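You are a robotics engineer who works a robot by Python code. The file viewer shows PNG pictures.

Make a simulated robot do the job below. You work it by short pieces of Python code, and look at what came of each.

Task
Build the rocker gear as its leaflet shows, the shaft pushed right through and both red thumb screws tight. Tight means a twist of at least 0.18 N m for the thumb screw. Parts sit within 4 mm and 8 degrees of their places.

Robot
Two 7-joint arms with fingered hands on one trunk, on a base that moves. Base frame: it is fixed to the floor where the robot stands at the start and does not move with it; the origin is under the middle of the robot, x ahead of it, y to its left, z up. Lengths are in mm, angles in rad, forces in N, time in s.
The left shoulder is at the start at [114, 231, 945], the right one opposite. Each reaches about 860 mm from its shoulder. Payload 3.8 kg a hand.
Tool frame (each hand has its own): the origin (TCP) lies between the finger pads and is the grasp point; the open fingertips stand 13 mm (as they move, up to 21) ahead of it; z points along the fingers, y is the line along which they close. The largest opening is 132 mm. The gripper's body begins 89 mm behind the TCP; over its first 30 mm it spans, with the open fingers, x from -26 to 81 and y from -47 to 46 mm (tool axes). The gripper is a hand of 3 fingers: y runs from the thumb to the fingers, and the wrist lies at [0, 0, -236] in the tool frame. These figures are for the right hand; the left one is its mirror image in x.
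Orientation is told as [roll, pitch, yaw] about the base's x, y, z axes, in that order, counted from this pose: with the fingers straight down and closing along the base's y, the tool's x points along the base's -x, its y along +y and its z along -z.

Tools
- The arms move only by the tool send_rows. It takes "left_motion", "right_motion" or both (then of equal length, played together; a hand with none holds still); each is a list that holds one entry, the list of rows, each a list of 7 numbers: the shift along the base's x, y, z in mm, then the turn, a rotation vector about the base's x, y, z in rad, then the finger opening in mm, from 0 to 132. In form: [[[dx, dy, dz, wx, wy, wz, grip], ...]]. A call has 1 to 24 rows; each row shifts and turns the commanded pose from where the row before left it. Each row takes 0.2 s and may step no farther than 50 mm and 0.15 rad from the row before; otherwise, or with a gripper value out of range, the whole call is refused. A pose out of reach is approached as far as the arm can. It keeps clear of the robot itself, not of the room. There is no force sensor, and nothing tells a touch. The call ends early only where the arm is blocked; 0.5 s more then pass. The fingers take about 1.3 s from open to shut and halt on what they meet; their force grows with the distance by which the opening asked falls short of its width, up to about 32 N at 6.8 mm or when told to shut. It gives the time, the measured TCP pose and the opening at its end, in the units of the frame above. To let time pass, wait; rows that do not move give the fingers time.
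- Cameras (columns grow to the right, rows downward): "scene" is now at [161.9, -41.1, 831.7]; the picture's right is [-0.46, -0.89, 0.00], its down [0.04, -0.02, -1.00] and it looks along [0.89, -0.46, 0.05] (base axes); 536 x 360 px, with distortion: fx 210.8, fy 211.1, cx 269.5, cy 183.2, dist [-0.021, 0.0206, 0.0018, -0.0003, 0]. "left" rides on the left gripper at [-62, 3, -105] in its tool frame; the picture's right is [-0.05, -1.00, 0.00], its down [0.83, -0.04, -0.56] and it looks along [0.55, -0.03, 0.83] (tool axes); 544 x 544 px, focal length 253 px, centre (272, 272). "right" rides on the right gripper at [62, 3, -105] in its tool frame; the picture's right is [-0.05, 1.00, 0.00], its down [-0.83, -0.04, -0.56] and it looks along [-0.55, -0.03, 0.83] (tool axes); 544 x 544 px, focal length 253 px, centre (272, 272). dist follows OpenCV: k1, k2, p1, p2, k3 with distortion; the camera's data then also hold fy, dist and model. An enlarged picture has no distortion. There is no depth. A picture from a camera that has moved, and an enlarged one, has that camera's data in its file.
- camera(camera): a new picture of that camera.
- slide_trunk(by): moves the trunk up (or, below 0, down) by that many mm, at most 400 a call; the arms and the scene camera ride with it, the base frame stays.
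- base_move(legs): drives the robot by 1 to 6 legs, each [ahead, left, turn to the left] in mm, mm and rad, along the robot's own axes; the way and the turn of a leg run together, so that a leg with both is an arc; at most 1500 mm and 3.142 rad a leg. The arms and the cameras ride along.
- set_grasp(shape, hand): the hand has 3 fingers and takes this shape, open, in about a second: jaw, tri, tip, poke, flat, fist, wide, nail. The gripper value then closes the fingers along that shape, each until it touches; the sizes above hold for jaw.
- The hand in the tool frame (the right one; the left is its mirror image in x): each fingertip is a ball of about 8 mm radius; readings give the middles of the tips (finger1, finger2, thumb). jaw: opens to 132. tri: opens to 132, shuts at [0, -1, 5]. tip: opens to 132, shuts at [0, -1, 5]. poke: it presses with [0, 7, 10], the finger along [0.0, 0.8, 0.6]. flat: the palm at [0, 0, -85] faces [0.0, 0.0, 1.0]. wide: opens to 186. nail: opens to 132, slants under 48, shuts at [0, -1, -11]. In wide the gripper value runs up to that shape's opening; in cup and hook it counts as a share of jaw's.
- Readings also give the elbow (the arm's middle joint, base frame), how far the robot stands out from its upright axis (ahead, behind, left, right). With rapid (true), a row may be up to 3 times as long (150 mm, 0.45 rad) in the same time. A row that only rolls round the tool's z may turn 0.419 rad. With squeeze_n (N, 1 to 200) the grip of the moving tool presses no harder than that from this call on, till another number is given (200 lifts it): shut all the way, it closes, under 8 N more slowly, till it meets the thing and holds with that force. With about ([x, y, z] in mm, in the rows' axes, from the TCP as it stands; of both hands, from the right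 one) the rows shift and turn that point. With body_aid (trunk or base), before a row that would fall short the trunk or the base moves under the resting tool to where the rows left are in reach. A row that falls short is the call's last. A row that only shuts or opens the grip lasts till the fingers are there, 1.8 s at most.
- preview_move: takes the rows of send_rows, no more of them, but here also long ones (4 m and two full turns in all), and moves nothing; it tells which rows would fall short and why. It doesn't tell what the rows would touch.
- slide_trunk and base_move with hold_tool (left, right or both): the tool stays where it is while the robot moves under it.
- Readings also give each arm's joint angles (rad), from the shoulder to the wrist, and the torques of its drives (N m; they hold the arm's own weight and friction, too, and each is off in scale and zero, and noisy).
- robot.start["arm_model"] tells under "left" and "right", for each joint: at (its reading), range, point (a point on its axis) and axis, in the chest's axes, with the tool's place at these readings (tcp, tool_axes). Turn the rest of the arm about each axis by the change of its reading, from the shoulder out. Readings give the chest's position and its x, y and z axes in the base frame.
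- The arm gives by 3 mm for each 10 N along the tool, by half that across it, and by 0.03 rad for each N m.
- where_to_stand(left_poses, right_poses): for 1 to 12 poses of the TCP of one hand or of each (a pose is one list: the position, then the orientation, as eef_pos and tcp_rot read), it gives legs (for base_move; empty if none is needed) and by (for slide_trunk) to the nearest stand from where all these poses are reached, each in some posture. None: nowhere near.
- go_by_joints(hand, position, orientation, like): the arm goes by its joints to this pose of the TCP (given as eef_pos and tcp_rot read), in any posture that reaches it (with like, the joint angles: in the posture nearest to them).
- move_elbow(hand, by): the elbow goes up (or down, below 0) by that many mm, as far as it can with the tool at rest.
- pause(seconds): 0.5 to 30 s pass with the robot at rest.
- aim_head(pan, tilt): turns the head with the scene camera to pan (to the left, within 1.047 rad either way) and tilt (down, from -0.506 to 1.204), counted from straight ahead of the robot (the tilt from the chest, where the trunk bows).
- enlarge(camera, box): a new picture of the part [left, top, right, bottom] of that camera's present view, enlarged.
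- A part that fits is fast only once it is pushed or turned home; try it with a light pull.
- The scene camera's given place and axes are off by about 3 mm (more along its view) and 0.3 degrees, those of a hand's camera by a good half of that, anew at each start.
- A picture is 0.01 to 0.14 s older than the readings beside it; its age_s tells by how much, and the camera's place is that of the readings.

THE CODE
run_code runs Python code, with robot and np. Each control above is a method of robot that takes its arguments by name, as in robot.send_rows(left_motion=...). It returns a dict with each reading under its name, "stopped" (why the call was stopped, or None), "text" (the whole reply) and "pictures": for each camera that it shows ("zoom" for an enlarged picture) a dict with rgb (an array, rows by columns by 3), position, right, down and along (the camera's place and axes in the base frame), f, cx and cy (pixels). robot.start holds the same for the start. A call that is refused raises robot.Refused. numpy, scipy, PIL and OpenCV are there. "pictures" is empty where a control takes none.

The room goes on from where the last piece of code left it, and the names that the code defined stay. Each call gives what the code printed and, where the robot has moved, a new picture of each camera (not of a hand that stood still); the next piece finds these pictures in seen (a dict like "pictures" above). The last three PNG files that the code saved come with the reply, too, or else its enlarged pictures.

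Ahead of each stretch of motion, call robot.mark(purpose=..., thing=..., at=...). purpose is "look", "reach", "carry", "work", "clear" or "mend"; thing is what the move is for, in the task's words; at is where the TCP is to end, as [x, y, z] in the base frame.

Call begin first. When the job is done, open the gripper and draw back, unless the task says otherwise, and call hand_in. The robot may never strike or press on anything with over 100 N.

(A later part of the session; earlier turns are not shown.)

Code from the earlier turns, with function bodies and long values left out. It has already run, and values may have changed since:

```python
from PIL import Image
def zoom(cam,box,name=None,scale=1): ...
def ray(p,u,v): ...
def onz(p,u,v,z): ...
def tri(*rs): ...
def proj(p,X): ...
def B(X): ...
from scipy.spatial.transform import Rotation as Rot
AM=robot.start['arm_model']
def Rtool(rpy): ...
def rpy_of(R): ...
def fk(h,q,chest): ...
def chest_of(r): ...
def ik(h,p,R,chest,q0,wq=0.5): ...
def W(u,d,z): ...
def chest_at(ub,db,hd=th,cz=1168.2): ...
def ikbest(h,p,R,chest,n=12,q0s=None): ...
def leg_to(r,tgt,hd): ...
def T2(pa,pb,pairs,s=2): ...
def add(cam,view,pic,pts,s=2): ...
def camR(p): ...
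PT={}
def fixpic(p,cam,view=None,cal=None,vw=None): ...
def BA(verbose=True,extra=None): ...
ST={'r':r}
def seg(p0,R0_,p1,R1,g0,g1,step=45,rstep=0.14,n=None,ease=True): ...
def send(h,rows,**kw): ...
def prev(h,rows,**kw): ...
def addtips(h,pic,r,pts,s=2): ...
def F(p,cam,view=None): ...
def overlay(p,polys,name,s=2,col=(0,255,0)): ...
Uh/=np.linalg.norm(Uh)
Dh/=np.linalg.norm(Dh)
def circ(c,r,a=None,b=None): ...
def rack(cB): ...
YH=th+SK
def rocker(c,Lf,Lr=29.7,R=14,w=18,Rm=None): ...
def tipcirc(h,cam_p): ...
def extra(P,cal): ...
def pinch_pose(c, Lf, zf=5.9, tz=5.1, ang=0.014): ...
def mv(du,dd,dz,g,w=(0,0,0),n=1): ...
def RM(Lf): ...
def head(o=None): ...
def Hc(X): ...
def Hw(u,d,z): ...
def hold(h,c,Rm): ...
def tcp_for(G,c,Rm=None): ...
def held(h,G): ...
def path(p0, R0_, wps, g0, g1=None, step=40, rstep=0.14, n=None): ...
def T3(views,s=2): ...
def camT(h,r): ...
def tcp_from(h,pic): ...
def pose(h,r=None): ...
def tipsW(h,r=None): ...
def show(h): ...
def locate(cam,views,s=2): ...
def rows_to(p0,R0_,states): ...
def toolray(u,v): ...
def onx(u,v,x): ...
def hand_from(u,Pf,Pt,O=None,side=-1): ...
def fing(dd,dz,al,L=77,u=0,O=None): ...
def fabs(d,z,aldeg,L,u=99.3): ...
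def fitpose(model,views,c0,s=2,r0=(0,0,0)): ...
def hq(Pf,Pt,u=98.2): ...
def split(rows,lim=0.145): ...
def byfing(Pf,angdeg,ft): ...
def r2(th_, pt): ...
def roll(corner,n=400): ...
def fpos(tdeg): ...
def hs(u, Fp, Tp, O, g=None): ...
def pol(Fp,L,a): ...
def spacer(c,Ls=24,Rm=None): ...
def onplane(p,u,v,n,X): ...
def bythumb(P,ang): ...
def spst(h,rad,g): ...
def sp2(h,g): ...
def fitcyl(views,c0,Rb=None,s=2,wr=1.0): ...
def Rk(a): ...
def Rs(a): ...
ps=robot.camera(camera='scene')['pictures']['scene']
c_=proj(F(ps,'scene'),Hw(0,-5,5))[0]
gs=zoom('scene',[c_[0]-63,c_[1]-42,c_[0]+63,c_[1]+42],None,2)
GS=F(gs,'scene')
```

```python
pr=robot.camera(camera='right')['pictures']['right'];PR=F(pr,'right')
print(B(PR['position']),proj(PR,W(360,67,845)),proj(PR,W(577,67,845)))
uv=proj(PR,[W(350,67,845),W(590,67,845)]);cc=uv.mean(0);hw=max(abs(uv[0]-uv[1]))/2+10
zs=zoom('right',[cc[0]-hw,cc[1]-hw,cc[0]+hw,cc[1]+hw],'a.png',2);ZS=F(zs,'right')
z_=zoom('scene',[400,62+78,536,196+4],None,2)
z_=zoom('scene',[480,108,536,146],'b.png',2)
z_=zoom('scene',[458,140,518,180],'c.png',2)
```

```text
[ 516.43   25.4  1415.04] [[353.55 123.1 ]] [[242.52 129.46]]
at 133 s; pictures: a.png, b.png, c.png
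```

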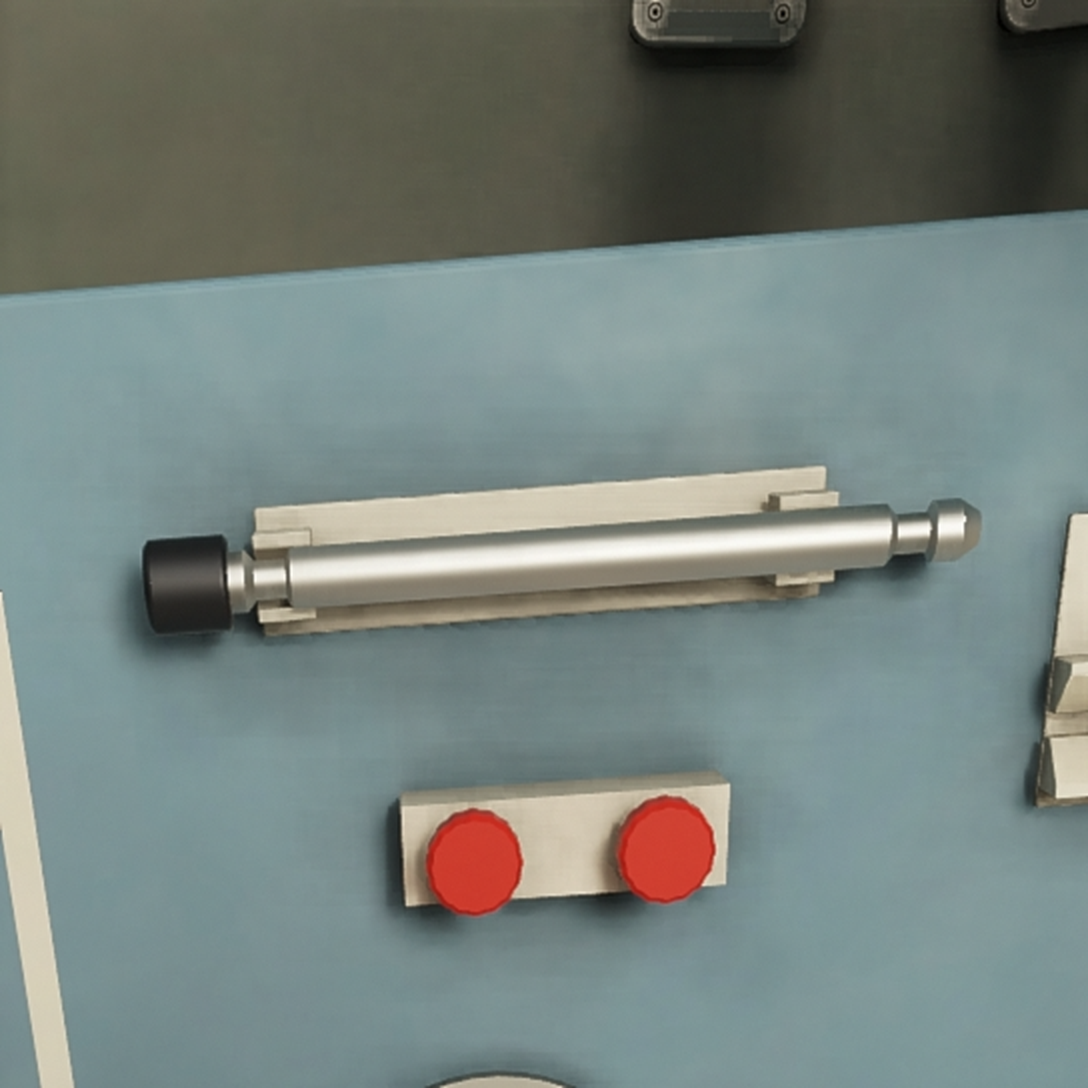

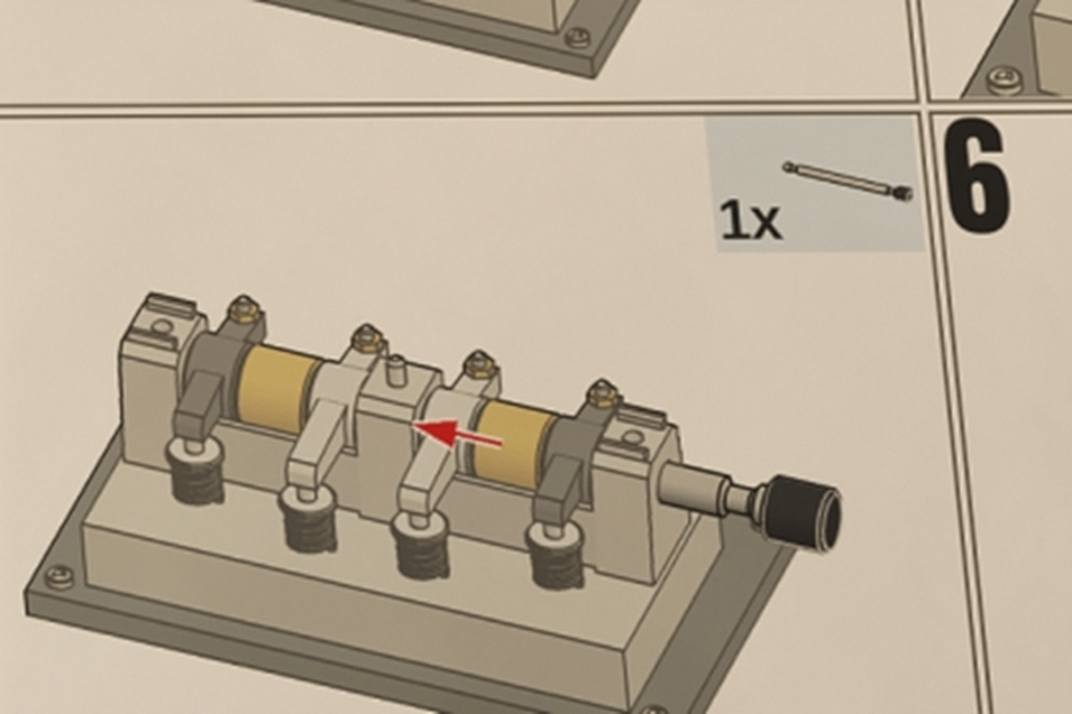

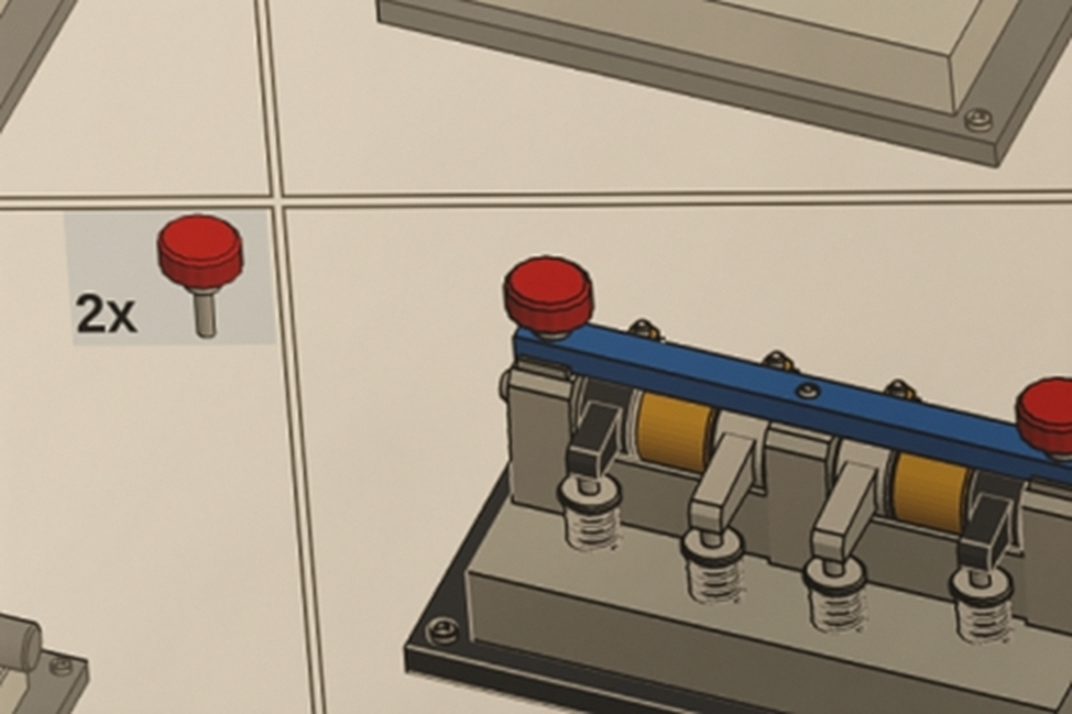

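```python
for nm,uv,z in[('tip',(978,528),845.4),('sh',(960,529),845.4),('g1a',(933,532),845.4),('g1b',(891,534),845.4),('g2a',(289,576),845.4),('g2b',(250,579),845.4),('knobL',(229,583),845.4),('knobR',(146,587),845.4),('e1',(560,528),845.4),('e2',(563,591),845.4),('k1',(187,536),845.4),('k2',(190,634),845.4),('cr1',(775,497),845),('cr1b',(838,492),845),('cr2',(311,530),845),('S1',(666,849),859),('S2',(474,862),859),('S1e',(715,847),859),('S1w',(618,851),859)]:
    print(nm,B(onz(ZS,(uv[0]+.5)/2,(uv[1]+.5)/2,z)).round(1))
r=ST['r'];chest=(np.array(r['chest position']),np.array(r['chest axes']))
print(AM['right']['range'],r['right_joint angles'])
Ry=Rtool([0,0,YH+np.pi/2])
for P in[(465,67,850),(465,67,900),(350,287.5,892),(255,286,892),(385,295,892)]:
    o=ikbest('right',W(*P),Ry,chest,n=14)
    print(P);seenq=[]
    for m,q in o:
        if all(np.abs(q-s).max()>0.4 for s in seenq): seenq.append(q);print('   ',m,q.round(2),B(fk('right',q,chest)[2][3]).round(0))
```

```text
tip [359.9  67.6 845.4]
sh [364.5  67.6 845.4]
g1a [371.3  68.  845.4]
g1b [382.   67.9 845.4]
g2a [536.6  69.6 845.4]
g2b [546.8  69.7 845.4]
knobL [552.3  70.4 845.4]
knobR [573.9  70.2 845.4]
e1 [466.7  62.3 845.4]
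e2 [465.8  76.5 845.4]
k1 [562.1  59.3 845.4]
k2 [563.5  81.6 845.4]
cr1 [412.2  58.2 845. ]
cr1b [396.3  58.  845. ]
cr2 [530.3  59.6 845. ]
S1 [438.5 138.2 859. ]
S2 [490.6 139.  859. ]
S1e [425.2 138.4 859. ]
S1w [451.5 138.1 859. ]
[[-1.15192, 2.96706], [-0.40143, 2.56563], [-2.56563, 2.56563], [0.03491, 2.51327], [-2.86234, 2.86234], [-2.00713, 2.00713], [-3.00197, 3.00197]] [0.288, 2.567, 0.374, 1.564, -0.524, 1.845, 1.974]
(465, 67, 850)
    0.07 [-0.99  2.49  0.76  2.33  1.46 -0.77 -1.81] [ 659.   -8. 1301.]
    0.06 [ 1.08  1.43 -1.17  2.45  1.29 -1.35 -1.85] [ 735.  -37. 1161.]
    0.06 [ 1.07  1.43 -1.17  2.45 -1.86  1.35  1.29] [ 735.  -38. 1161.]
(465, 67, 900)
    0.14 [-0.82  2.39  0.77  2.38 -1.5   0.89  1.22] [ 674.  -39. 1322.]
    0.03 [ 0.87  1.4  -0.73  2.48 -1.71  1.58  1.25] [ 740.  -51. 1137.]
    0.02 [ 1.1   1.49 -1.01  2.49  1.46 -1.43 -1.87] [ 739.  -45. 1180.]
(350, 287.5, 892)
    0.74 [ 1.73  0.89 -1.6   1.58 -1.45  1.27  1.01] [ 578.  113. 1213.]
    0.69 [ 1.69  0.89 -1.53  1.57  1.65 -1.32 -2.13] [ 581.  113. 1201.]
    0.01 [ 2.28 -0.39  2.51  1.56  1.39  1.18 -0.63] [ 213.   45. 1236.]
(255, 286, 892)
    0.73 [ 1.8   0.65 -1.61  1.44 -1.42  1.27  1.12] [ 501.  138. 1211.]
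    0.57 [ 1.65  0.64 -1.38  1.44  1.56 -1.44 -2.01] [ 511.  137. 1169.]
(385, 295, 892)
    0.73 [ 1.71  0.96 -1.59  1.57 -1.45  1.27  0.93] [ 598.  103. 1212.]
    0.05 [ 2.21 -0.35  2.42  1.55  1.42  1.22 -0.71] [ 228.   60. 1226.]
    0.04 [ 2.2  -0.36  2.4   1.55 -1.71 -1.23  2.43] [ 227.   60. 1223.]
at 133 s; pictures: none, as the robot has not moved
```

```python
def Rg(gam,yaw=np.pi/2): return Rot.from_rotvec(np.radians(-gam)*Uh).as_matrix()@Rtool([0,0,YH+yaw])
p0,R0_=pose('right');print(B(p0),rpy_of(R0_))
st=[(W(472,85,900),Rg(20),30),(W(472,71,849),Rg(20),30),(W(472,71,890),Rg(20),10),(W(355,287.5,892),Rg(0),10),(W(255,286,892),Rg(0),10)]
prev('right',rows_to(p0,R0_,st))
q=np.array(r['right_joint angles'])
for P,gam in[((472,95,930),20),((472,71,849),20),((472,71,849),25),((420,180,920),10)]:
    o=ikbest('right',W(*P),Rg(gam),chest,n=10)
    print(P,gam);seenq=[]
    for m,q in o:
        if all(np.abs(q-s).max()>0.4 for s in seenq): seenq.append(q);print('   ',m,q.round(2),B(fk('right',q,chest)[2][3]).round(0))
```

```text
[ 519.17   87.66 1310.63] [ 0.   0.  -0.2]
right hand would fall short: row 4, 5 (row 4: joint 1, 2 at its end (1 is at the shoulder); short by 196.0 mm and 0.279 rad; another posture of the arm reaches the last pose; with body_aid the robot looks for a place from which the rows are in reach)
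right fingertips at the last pose, as now bent (base frame): [[1097.0, -615.0, 886.0], [1102.0, -592.0, 886.0], [1246.0, -632.0, 887.0]]
(472, 95, 930) 20
    0.41 [ 1.55  1.4  -1.42  2.11  1.9  -1.51 -2.16] [ 706.    5. 1224.]
    0.4 [ 1.73  1.4  -1.65  2.11 -1.2   1.42  0.95] [ 698.    8. 1251.]
    0.09 [ 2.34 -0.32  2.47  2.09 -1.98 -1.32  2.04] [ 225.   49. 1265.]
(472, 71, 849) 20
    0.37 [ 1.45  1.35 -1.58  2.14 -1.41  1.32  1.02] [ 704.   12. 1196.]
    0.0 [ 2.19 -0.35  2.57  2.12  1.37  1.18 -1.18] [ 228.   61. 1219.]
(472, 71, 849) 25
    0.46 [ 1.45  1.3  -1.57  2.06 -1.33  1.38  0.96] [ 697.   22. 1189.]
    0.46 [ 1.43  1.3  -1.54  2.06  1.81 -1.39 -2.17] [ 698.   20. 1186.]
    0.02 [ 2.16 -0.33  2.55  2.04  1.27  1.22 -1.09] [ 234.   67. 1213.]
(420, 180, 920) 10
    0.59 [ 1.72  1.19 -1.58  1.93  1.82 -1.36 -2.12] [ 656.   58. 1237.]
    0.59 [ 1.71  1.19 -1.57  1.93 -1.32  1.37  1.02] [ 657.   58. 1235.]
    0.04 [ 2.38 -0.36  2.52  1.91 -1.85 -1.28  2.23] [ 212.   37. 1264.]
    0.03 [ 2.38 -0.35  2.54  1.91  1.28  1.27 -0.91] [ 213.   37. 1267.]
at 133 s; pictures: scene
```

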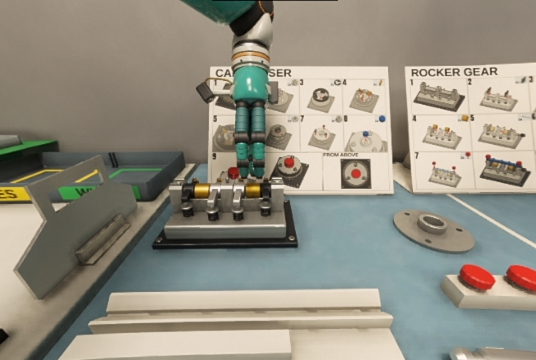

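```python
p0,R0_=pose('left')
rows=path(p0,R0_,[(p0+[0,0,22]-Dh*8,R0_),(W(30,130,1000),Rg(0))],34,step=42)
r=send('left',rows)
pe=W(472,93,925)
robot.mark(purpose='reach',thing='shaft',at=[float(v) for v in W(472,71,849)])
r=robot.go_by_joints(hand='right',position=[float(v) for v in pe],orientation=[float(v) for v in rpy_of(Rg(20))],like=[1.6,1.4,-1.55,2.11,-1.25,1.42,0.97]);ST['r']=r;show('right')
pr=robot.camera(camera='right')['pictures']['right']
Image.fromarray(pr['rgb']).resize((1088,1088),Image.LANCZOS).save('a.png')
```

```text
t 134.6 stop None | left B [  31.8  130.7 1000.8] H [-107.2 -153.1  113.6] rot [-0.005, 0.0, 1.383] w 32.8 tips [[-12.0, 25.4, 5.5], [12.4, 25.4, 4.7], [0.3, -26.3, 4.4]] q [2.304, 1.248, -1.969, 2.257, -1.222, 1.134, 1.279] tau [9.96, -0.15, 5.63, -2.71, -0.04, 0.15, -0.17]
t 138.4 stop None | right B [472.1  93.3 927. ] H [ 332.7 -195.5   39.8] rot [0.349, -0.003, 1.386] w 131.9 tips [[12.0, 74.1, 4.9], [-11.5, 73.7, 4.7], [-0.3, -74.7, 3.5]] q [1.564, 1.4, -1.466, 2.114, -1.241, 1.485, 0.977] tau [10.73, 3.8, 6.09, -0.26, 0.33, 0.15, 0.11]
at 138 s; pictures: scene, right, left, a.png
```

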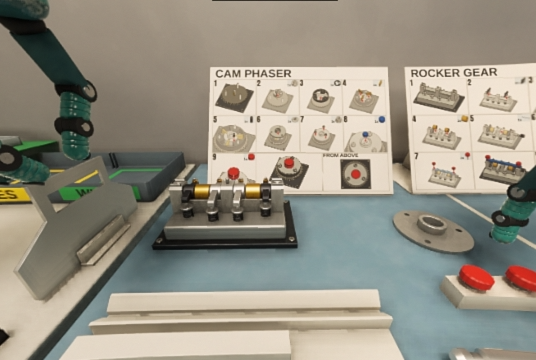

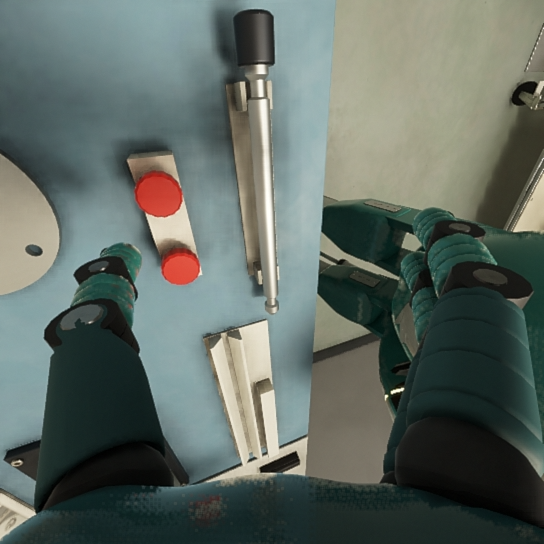

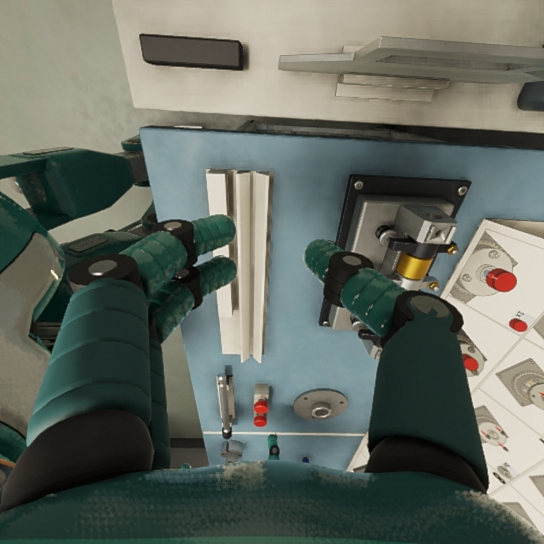

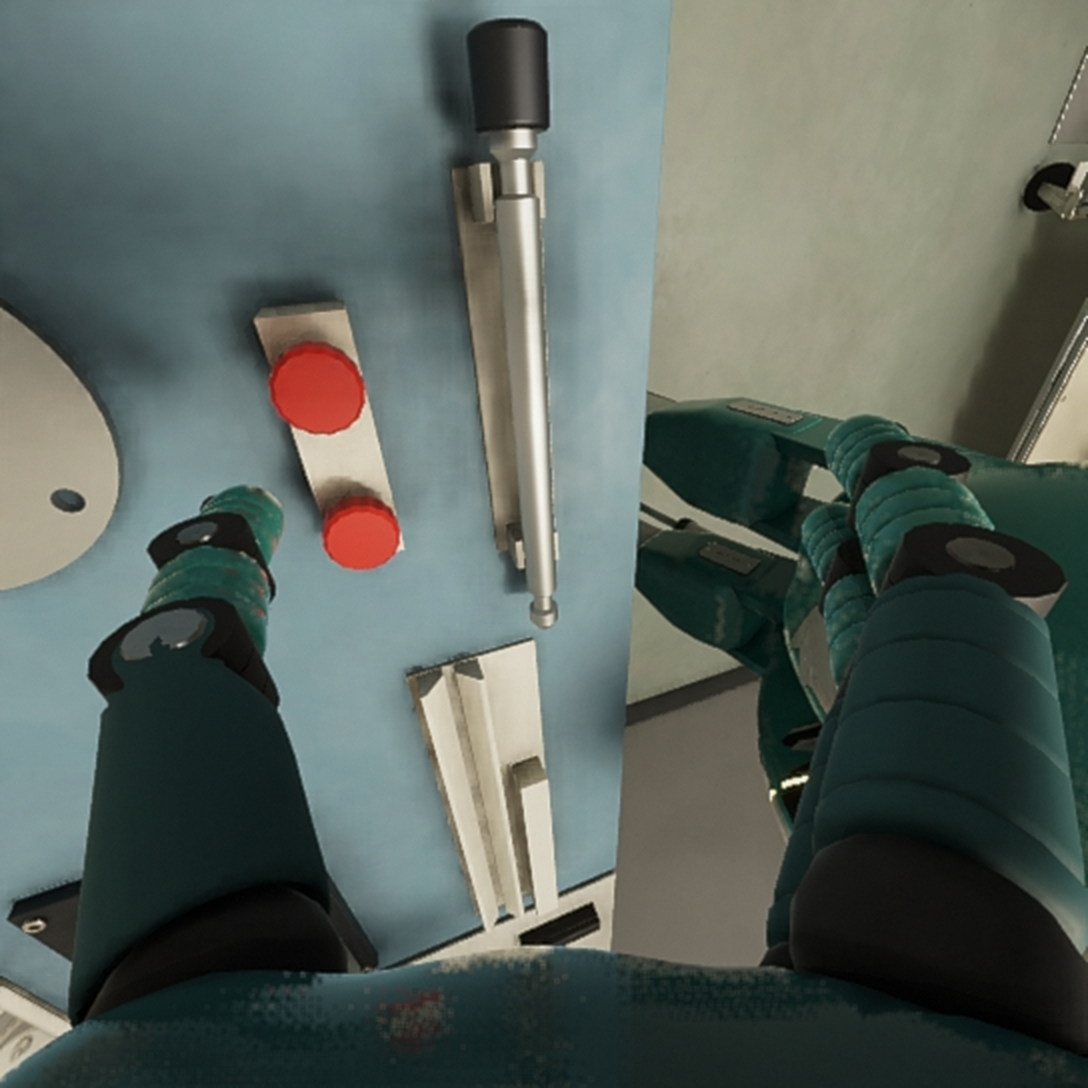

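```python
PR=F(pr,'right')
def shaft(tip,ax,Rm=None):
    a=np.cross([0,0,1],ax);a/=np.linalg.norm(a);b=np.cross(ax,a)
    prof=[(0,4.5),(4.6,7),(10.5,7),(13,4.5),(21,4.5),(22.5,7),(176,7),(177.5,4.5),(185,4.5),(187.5,7),(192.3,7),(192.3,11),(214,11)]
    return [circ(tip+ax*s,r_,a,b) for s,r_ in prof]
c_=proj(PR,W(530,69,845))[0]
za=zoom('right',[c_[0]-90,max(0,c_[1]-90),c_[0]+90,max(0,c_[1]-90)+180],None,2);ZA=F(za,'right')
tip=W(360,67.5,845.4);ax=(W(574,70.2,845.4)-tip);ax/=np.linalg.norm(ax)
overlay(ZA,shaft(tip,ax),'a.png')
c_=proj(PR,W(390,69,845))[0]
zb=zoom('right',[c_[0]-50,c_[1]-50,c_[0]+50,c_[1]+50],None,2);ZB_=F(zb,'right')
overlay(ZB_,shaft(tip,ax),'b.png')
print(T3([(PR,(317,388)),(ZS,(474,862))]),B(T3([(PR,(317,388)),(ZS,(474,862))])[0]),B(T3([(PR,(361,538)),(ZS,(666,849))])[0]))
```

```text
(array([ 984.4 , -819.35,  853.57]), [0.81, 0.81]) [489.92 140.83 853.57] [438.32 139.24 860.66]
at 138 s; pictures: a.png, b.png
```

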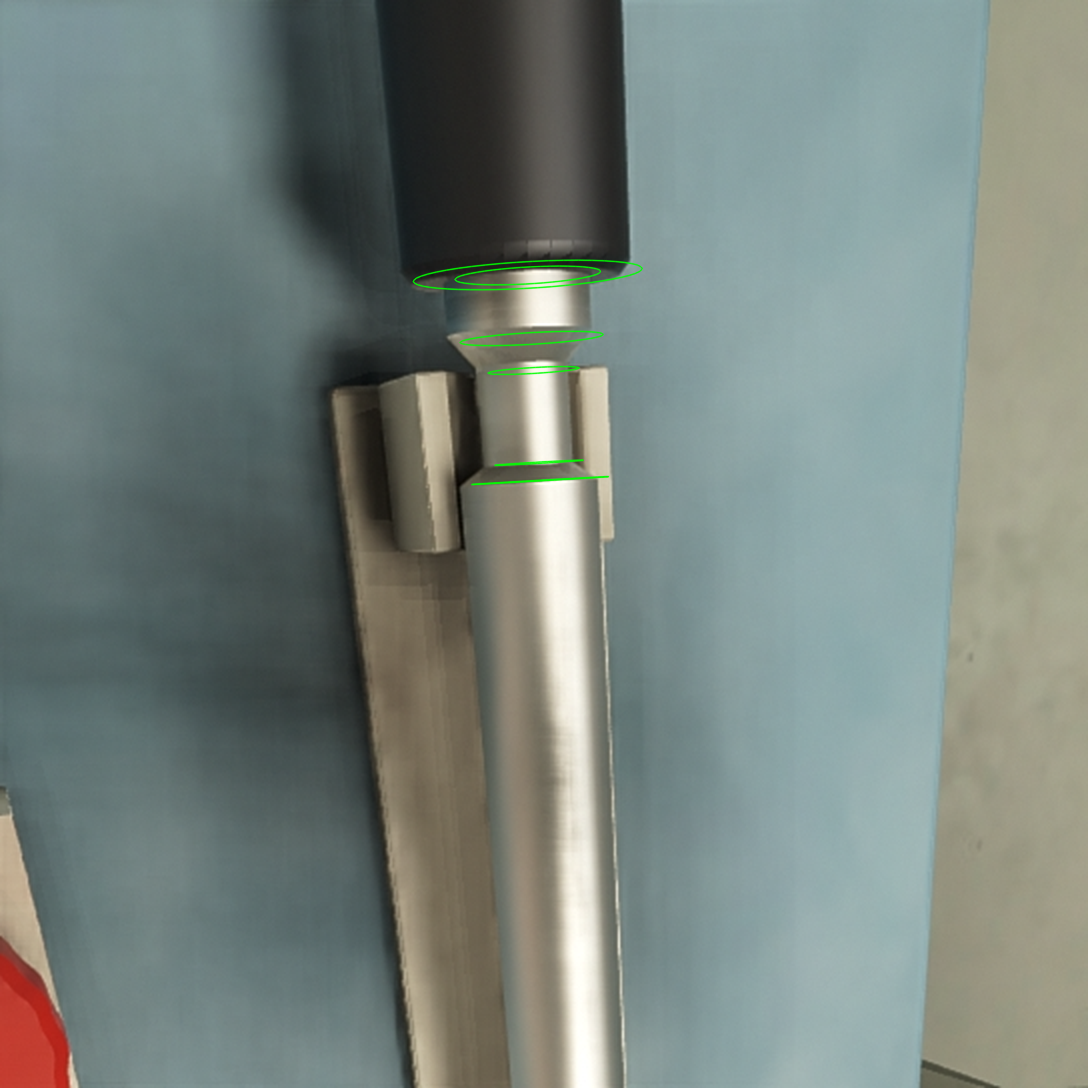

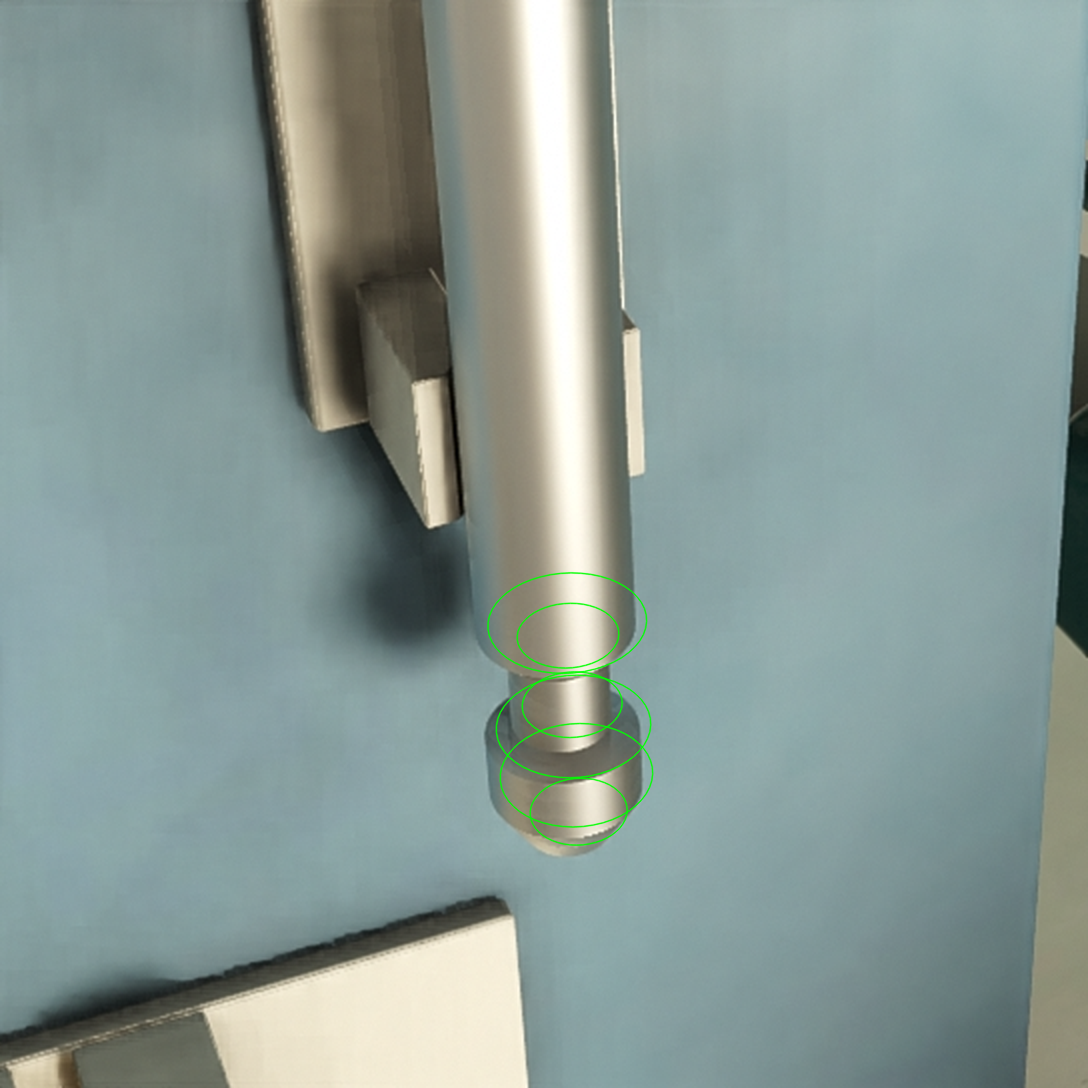

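```python
p0,R0_=pose('right');Rgp=Rg(20);zt=Rgp[:,2]
Ax=W(472,70.0,845.4);pg=Ax-zt*2.7+Rgp[:,1]*0.4
st=[(pg-zt*h,Rgp,g) for h,g in[(74,112),(61,92),(45,72),(29,52),(15,33),(5,27),(0.5,27)]]
rows=rows_to(p0,R0_,st);print(np.round(rows,1))
r=send('right',rows)
pr=robot.camera(camera='right')['pictures']['right']
c_=proj(F(pr,'right'),Ax)[0]
za=zoom('right',[c_[0]-90,c_[1]-110,c_[0]+90,c_[1]+70],None,2);ZA=F(za,'right')
tip=W(359,68.6,845.4)
overlay(ZA,[circ(tip+ax*s,7) for s in range(60,170,20)]+tipcirc('right',ZA),'a.png')
print([(Rgp.T@(t-Ax)).round(1) for t in tipsW('right')])
```

```text
[[  2.5  -0.1  -9.4  -0.    0.   -0.  112. ]
 [ -4.4   0.8 -12.2   0.    0.    0.   92. ]
 [ -5.4   1.  -15.    0.    0.    0.   72. ]
 [ -5.4   1.  -15.    0.    0.    0.   52. ]
 [ -4.7   0.9 -13.2   0.    0.    0.   33. ]
 [ -3.4   0.6  -9.4   0.    0.    0.   27. ]
 [ -1.5   0.3  -4.2   0.    0.    0.   27. ]]
t 140.5 stop stopped in row 7 (right hand): the arm was blocked; the commanded pose is now the measured one | right B [471.8  86.8 866.3] H [ 332.3 -202.1  -20.9] rot [0.244, -0.001, 1.375] w 51.0 tips [[12.1, 33.7, 4.2], [-11.9, 34.5, 5.1], [0.0, -34.2, 4.0]] q [1.484, 1.403, -1.534, 2.204, -1.463, 1.309, 1.068] tau [10.07, 4.03, 5.32, 0.21, 0.25, 0.19, 0.09]
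[array([ 11.8,  24.6, -17.6]), array([-12.3,  25.1, -16.8]), array([  0.3, -43. , -25. ])]
at 140 s; pictures: scene, right, a.png
```

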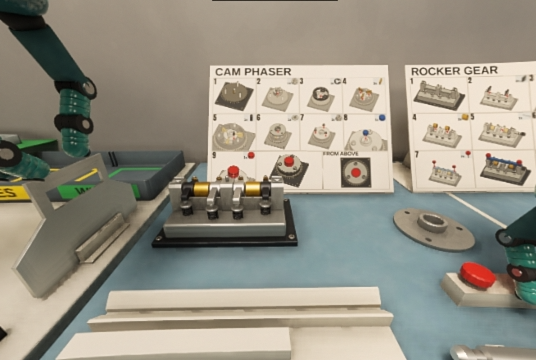

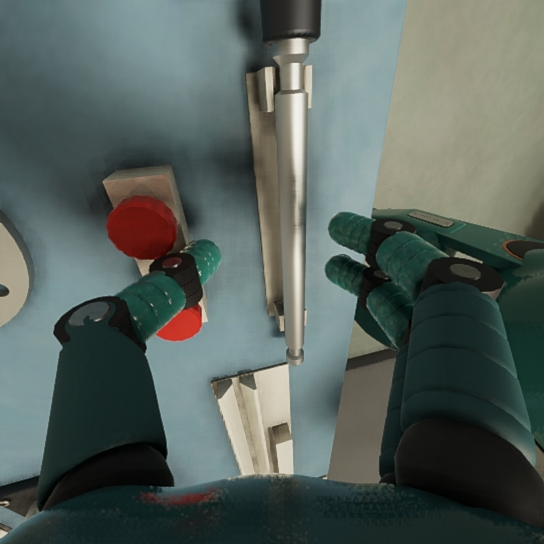

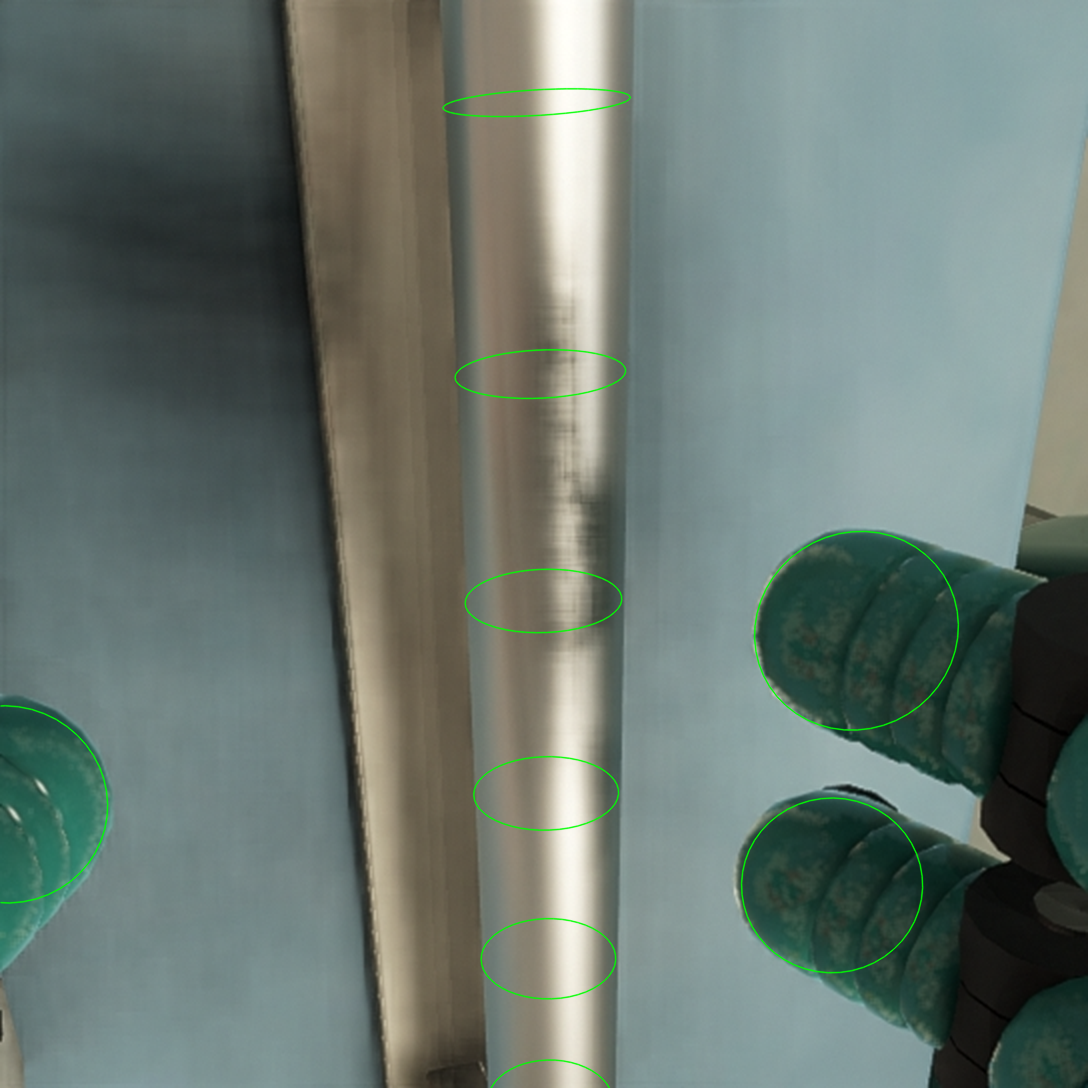

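```python
PR=F(pr,'right')
c_=proj(PR,W(470,135,850))[0]
za=zoom('right',[c_[0]-110,c_[1]-110,c_[0]+110,c_[1]+110],None,2);ZA=F(za,'right')
hp=[PT[k] for k in('sbFL','sbFR','sbBR','sbBL','sbFL')]
overlay(ZA,[circ(W(490.5,139.8,859),13,Uh,Dh),circ(W(438.4,139.2,859),13,Uh,Dh),np.array(hp)],'a.png')
print([B(h).round(1) for h in hp],[B(t).round(1) for t in tipsW('right')]);print(r['text'])
pl=robot.camera(camera='left')['pictures']['left'];PL=F(pl,'left');c_=proj(PL,W(465,120,850))[0]
zb=zoom('left',[c_[0]-45,c_[1]-45,c_[0]+45,c_[1]+45],'b.png',2)
```

```text
[array([419.4, 125.7, 843.1]), array([510.1, 126.6, 843.6]), array([509.4, 153. , 843.1]), array([419. , 151.6, 843.2]), array([419.4, 125.7, 843.1])] [array([483.9,  53.1, 870.4]), array([460. ,  52. , 869.7]), array([471.7, 119. , 854.2])]
time: 140.5
left_eef_pos: [1065.0, -367.9, 1001.4]
left_tcp_rot: [-0.009, -0.001, 1.384]
left_width: 32.8
left_shape: jaw
left_fingertips: [[-12.0, 25.4, 5.5], [12.4, 25.4, 4.7], [0.3, -26.3, 4.4]]
left_joint angles: [2.323, 1.248, -1.983, 2.258, -1.218, 1.129, 1.278]
left_joint torques: [9.66, -0.75, 5.1, -2.66, -0.19, -0.03, -0.14]
left_elbow: [1008.8, -99.4, 1352.2]
right_eef_pos: [933.8, -790.5, 864.4]
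right_tcp_rot: [0.243, 0.0, 1.376]
right_width: 51.0
right_shape: jaw
right_fingertips: [[12.1, 33.7, 4.2], [-11.9, 34.5, 5.1], [0.0, -34.2, 4.0]]
right_joint angles: [1.484, 1.403, -1.534, 2.204, -1.463, 1.309, 1.068]
right_joint torques: [10.07, 4.03, 5.32, 0.21, 0.25, 0.19, 0.09]
right_elbow: [802.9, -1009.4, 1207.5]
right joints allow a turn about the tool's z of: [1.92, -4.014]
trunk travel left (down, up): [-463.0, 18.0]
robot x, y, heading: [684.6, -467.8, -0.199]
stands out: [422.0, 280.0, 504.0, 578.0]
chest position: [684.4, -469.9, 1167.4]
chest axes: [[0.9576, -0.1949, -0.2123], [0.1995, 0.9799, 0.0001], [0.208, -0.0424, 0.9772]]
head pan, tilt: [0.002, 0.449]
stopped in row 7 (right hand): the arm was blocked; the commanded pose is now the measured one
at 140 s; pictures: a.png, b.png
```

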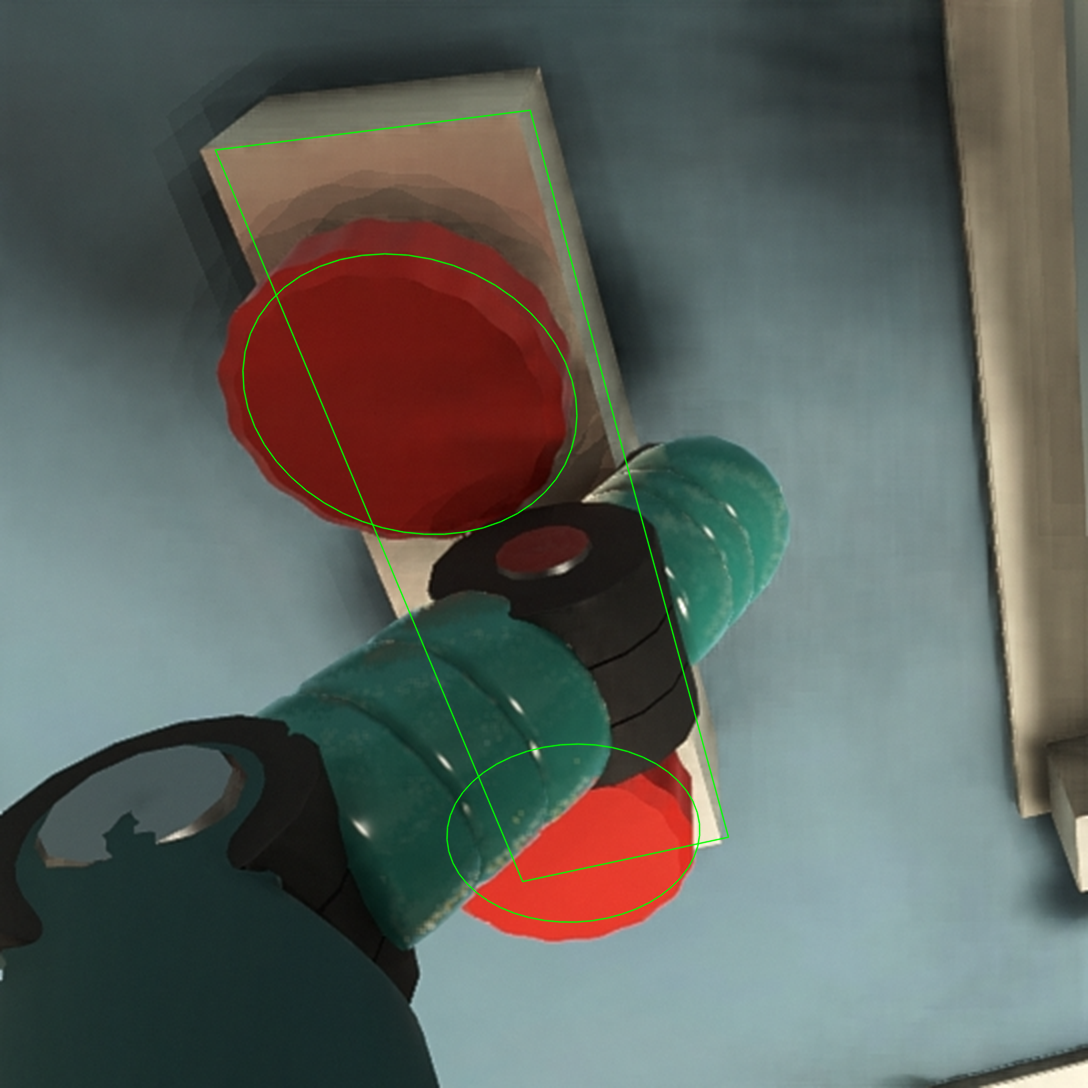

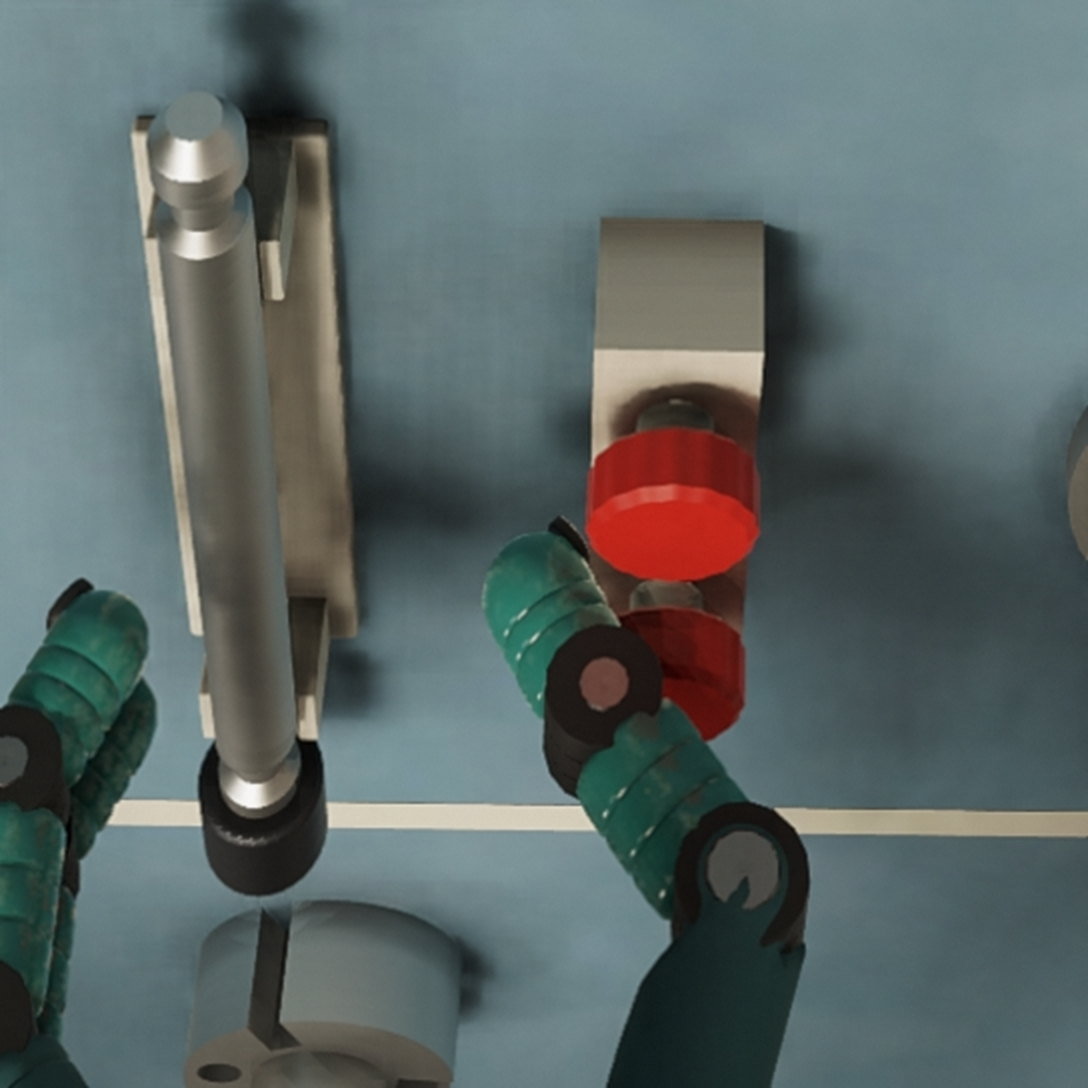

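```python
p0,R0_=pose('right');Rgp=Rg(14);zt=Rgp[:,2]
Ax=W(472,70.0,845.6);pg=Ax-zt*2.7+Rgp[:,1]*0.4
st=[(W(472,80,866),Rgp,27),(W(472,76,864),Rgp,27),(pg-zt*12,Rgp,27),(pg-zt*4,Rgp,27),(pg,Rgp,27)]
rows=rows_to(p0,R0_,st);print(np.round(rows,1))
robot.mark(purpose='reach',thing='shaft',at=[float(v) for v in pg])
r=send('right',rows)
pr=robot.camera(camera='right')['pictures']['right']
c_=proj(F(pr,'right'),Ax)[0]
za=zoom('right',[c_[0]-90,c_[1]-110,c_[0]+90,c_[1]+70],None,2);ZA=F(za,'right')
overlay(ZA,[circ(tip+ax*s,7) for s in range(60,170,20)]+tipcirc('right',ZA),'a.png')
print([(Rgp.T@(t-Ax)).round(1) for t in tipsW('right')])
pl=robot.camera(camera='left')['pictures']['left'];PL=F(pl,'left');c_=proj(PL,W(465,70,850))[0]
zb=zoom('left',[c_[0]-45,c_[1]-45,c_[0]+45,c_[1]+45],None,2);ZB_=F(zb,'left');overlay(ZB_,[circ(tip+ax*s,7) for s in(4.6,113,176)]+tipcirc('right',ZB_),'b.png')
```

```text
[[-6.7  1.1 -0.3 -0.   0.   0.  27. ]
 [-3.9  0.8 -2.   0.   0.   0.  27. ]
 [-2.8  0.6 -4.   0.   0.   0.  27. ]
 [-1.9  0.4 -7.8  0.   0.   0.  27. ]
 [-1.   0.2 -3.9  0.   0.   0.  27. ]]
t 142.0 stop None | right B [471.4  68.9 848.2] H [ 331.7 -219.9  -39. ] rot [0.254, -0.001, 1.386] w 26.4 tips [[12.3, 21.8, 5.0], [-12.4, 20.9, 5.5], [-0.1, -23.0, 4.0]] q [1.436, 1.396, -1.555, 2.238, -1.518, 1.278, 1.094] tau [9.61, 4.03, 5.2, 0.38, 0.26, 0.07, 0.08]
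[array([11.8, 23.5,  2.5]), array([-12.9,  22.6,   3. ]), array([ -0.7, -21.3,   1.9])]
at 142 s; pictures: scene, right, a.png, b.png
```

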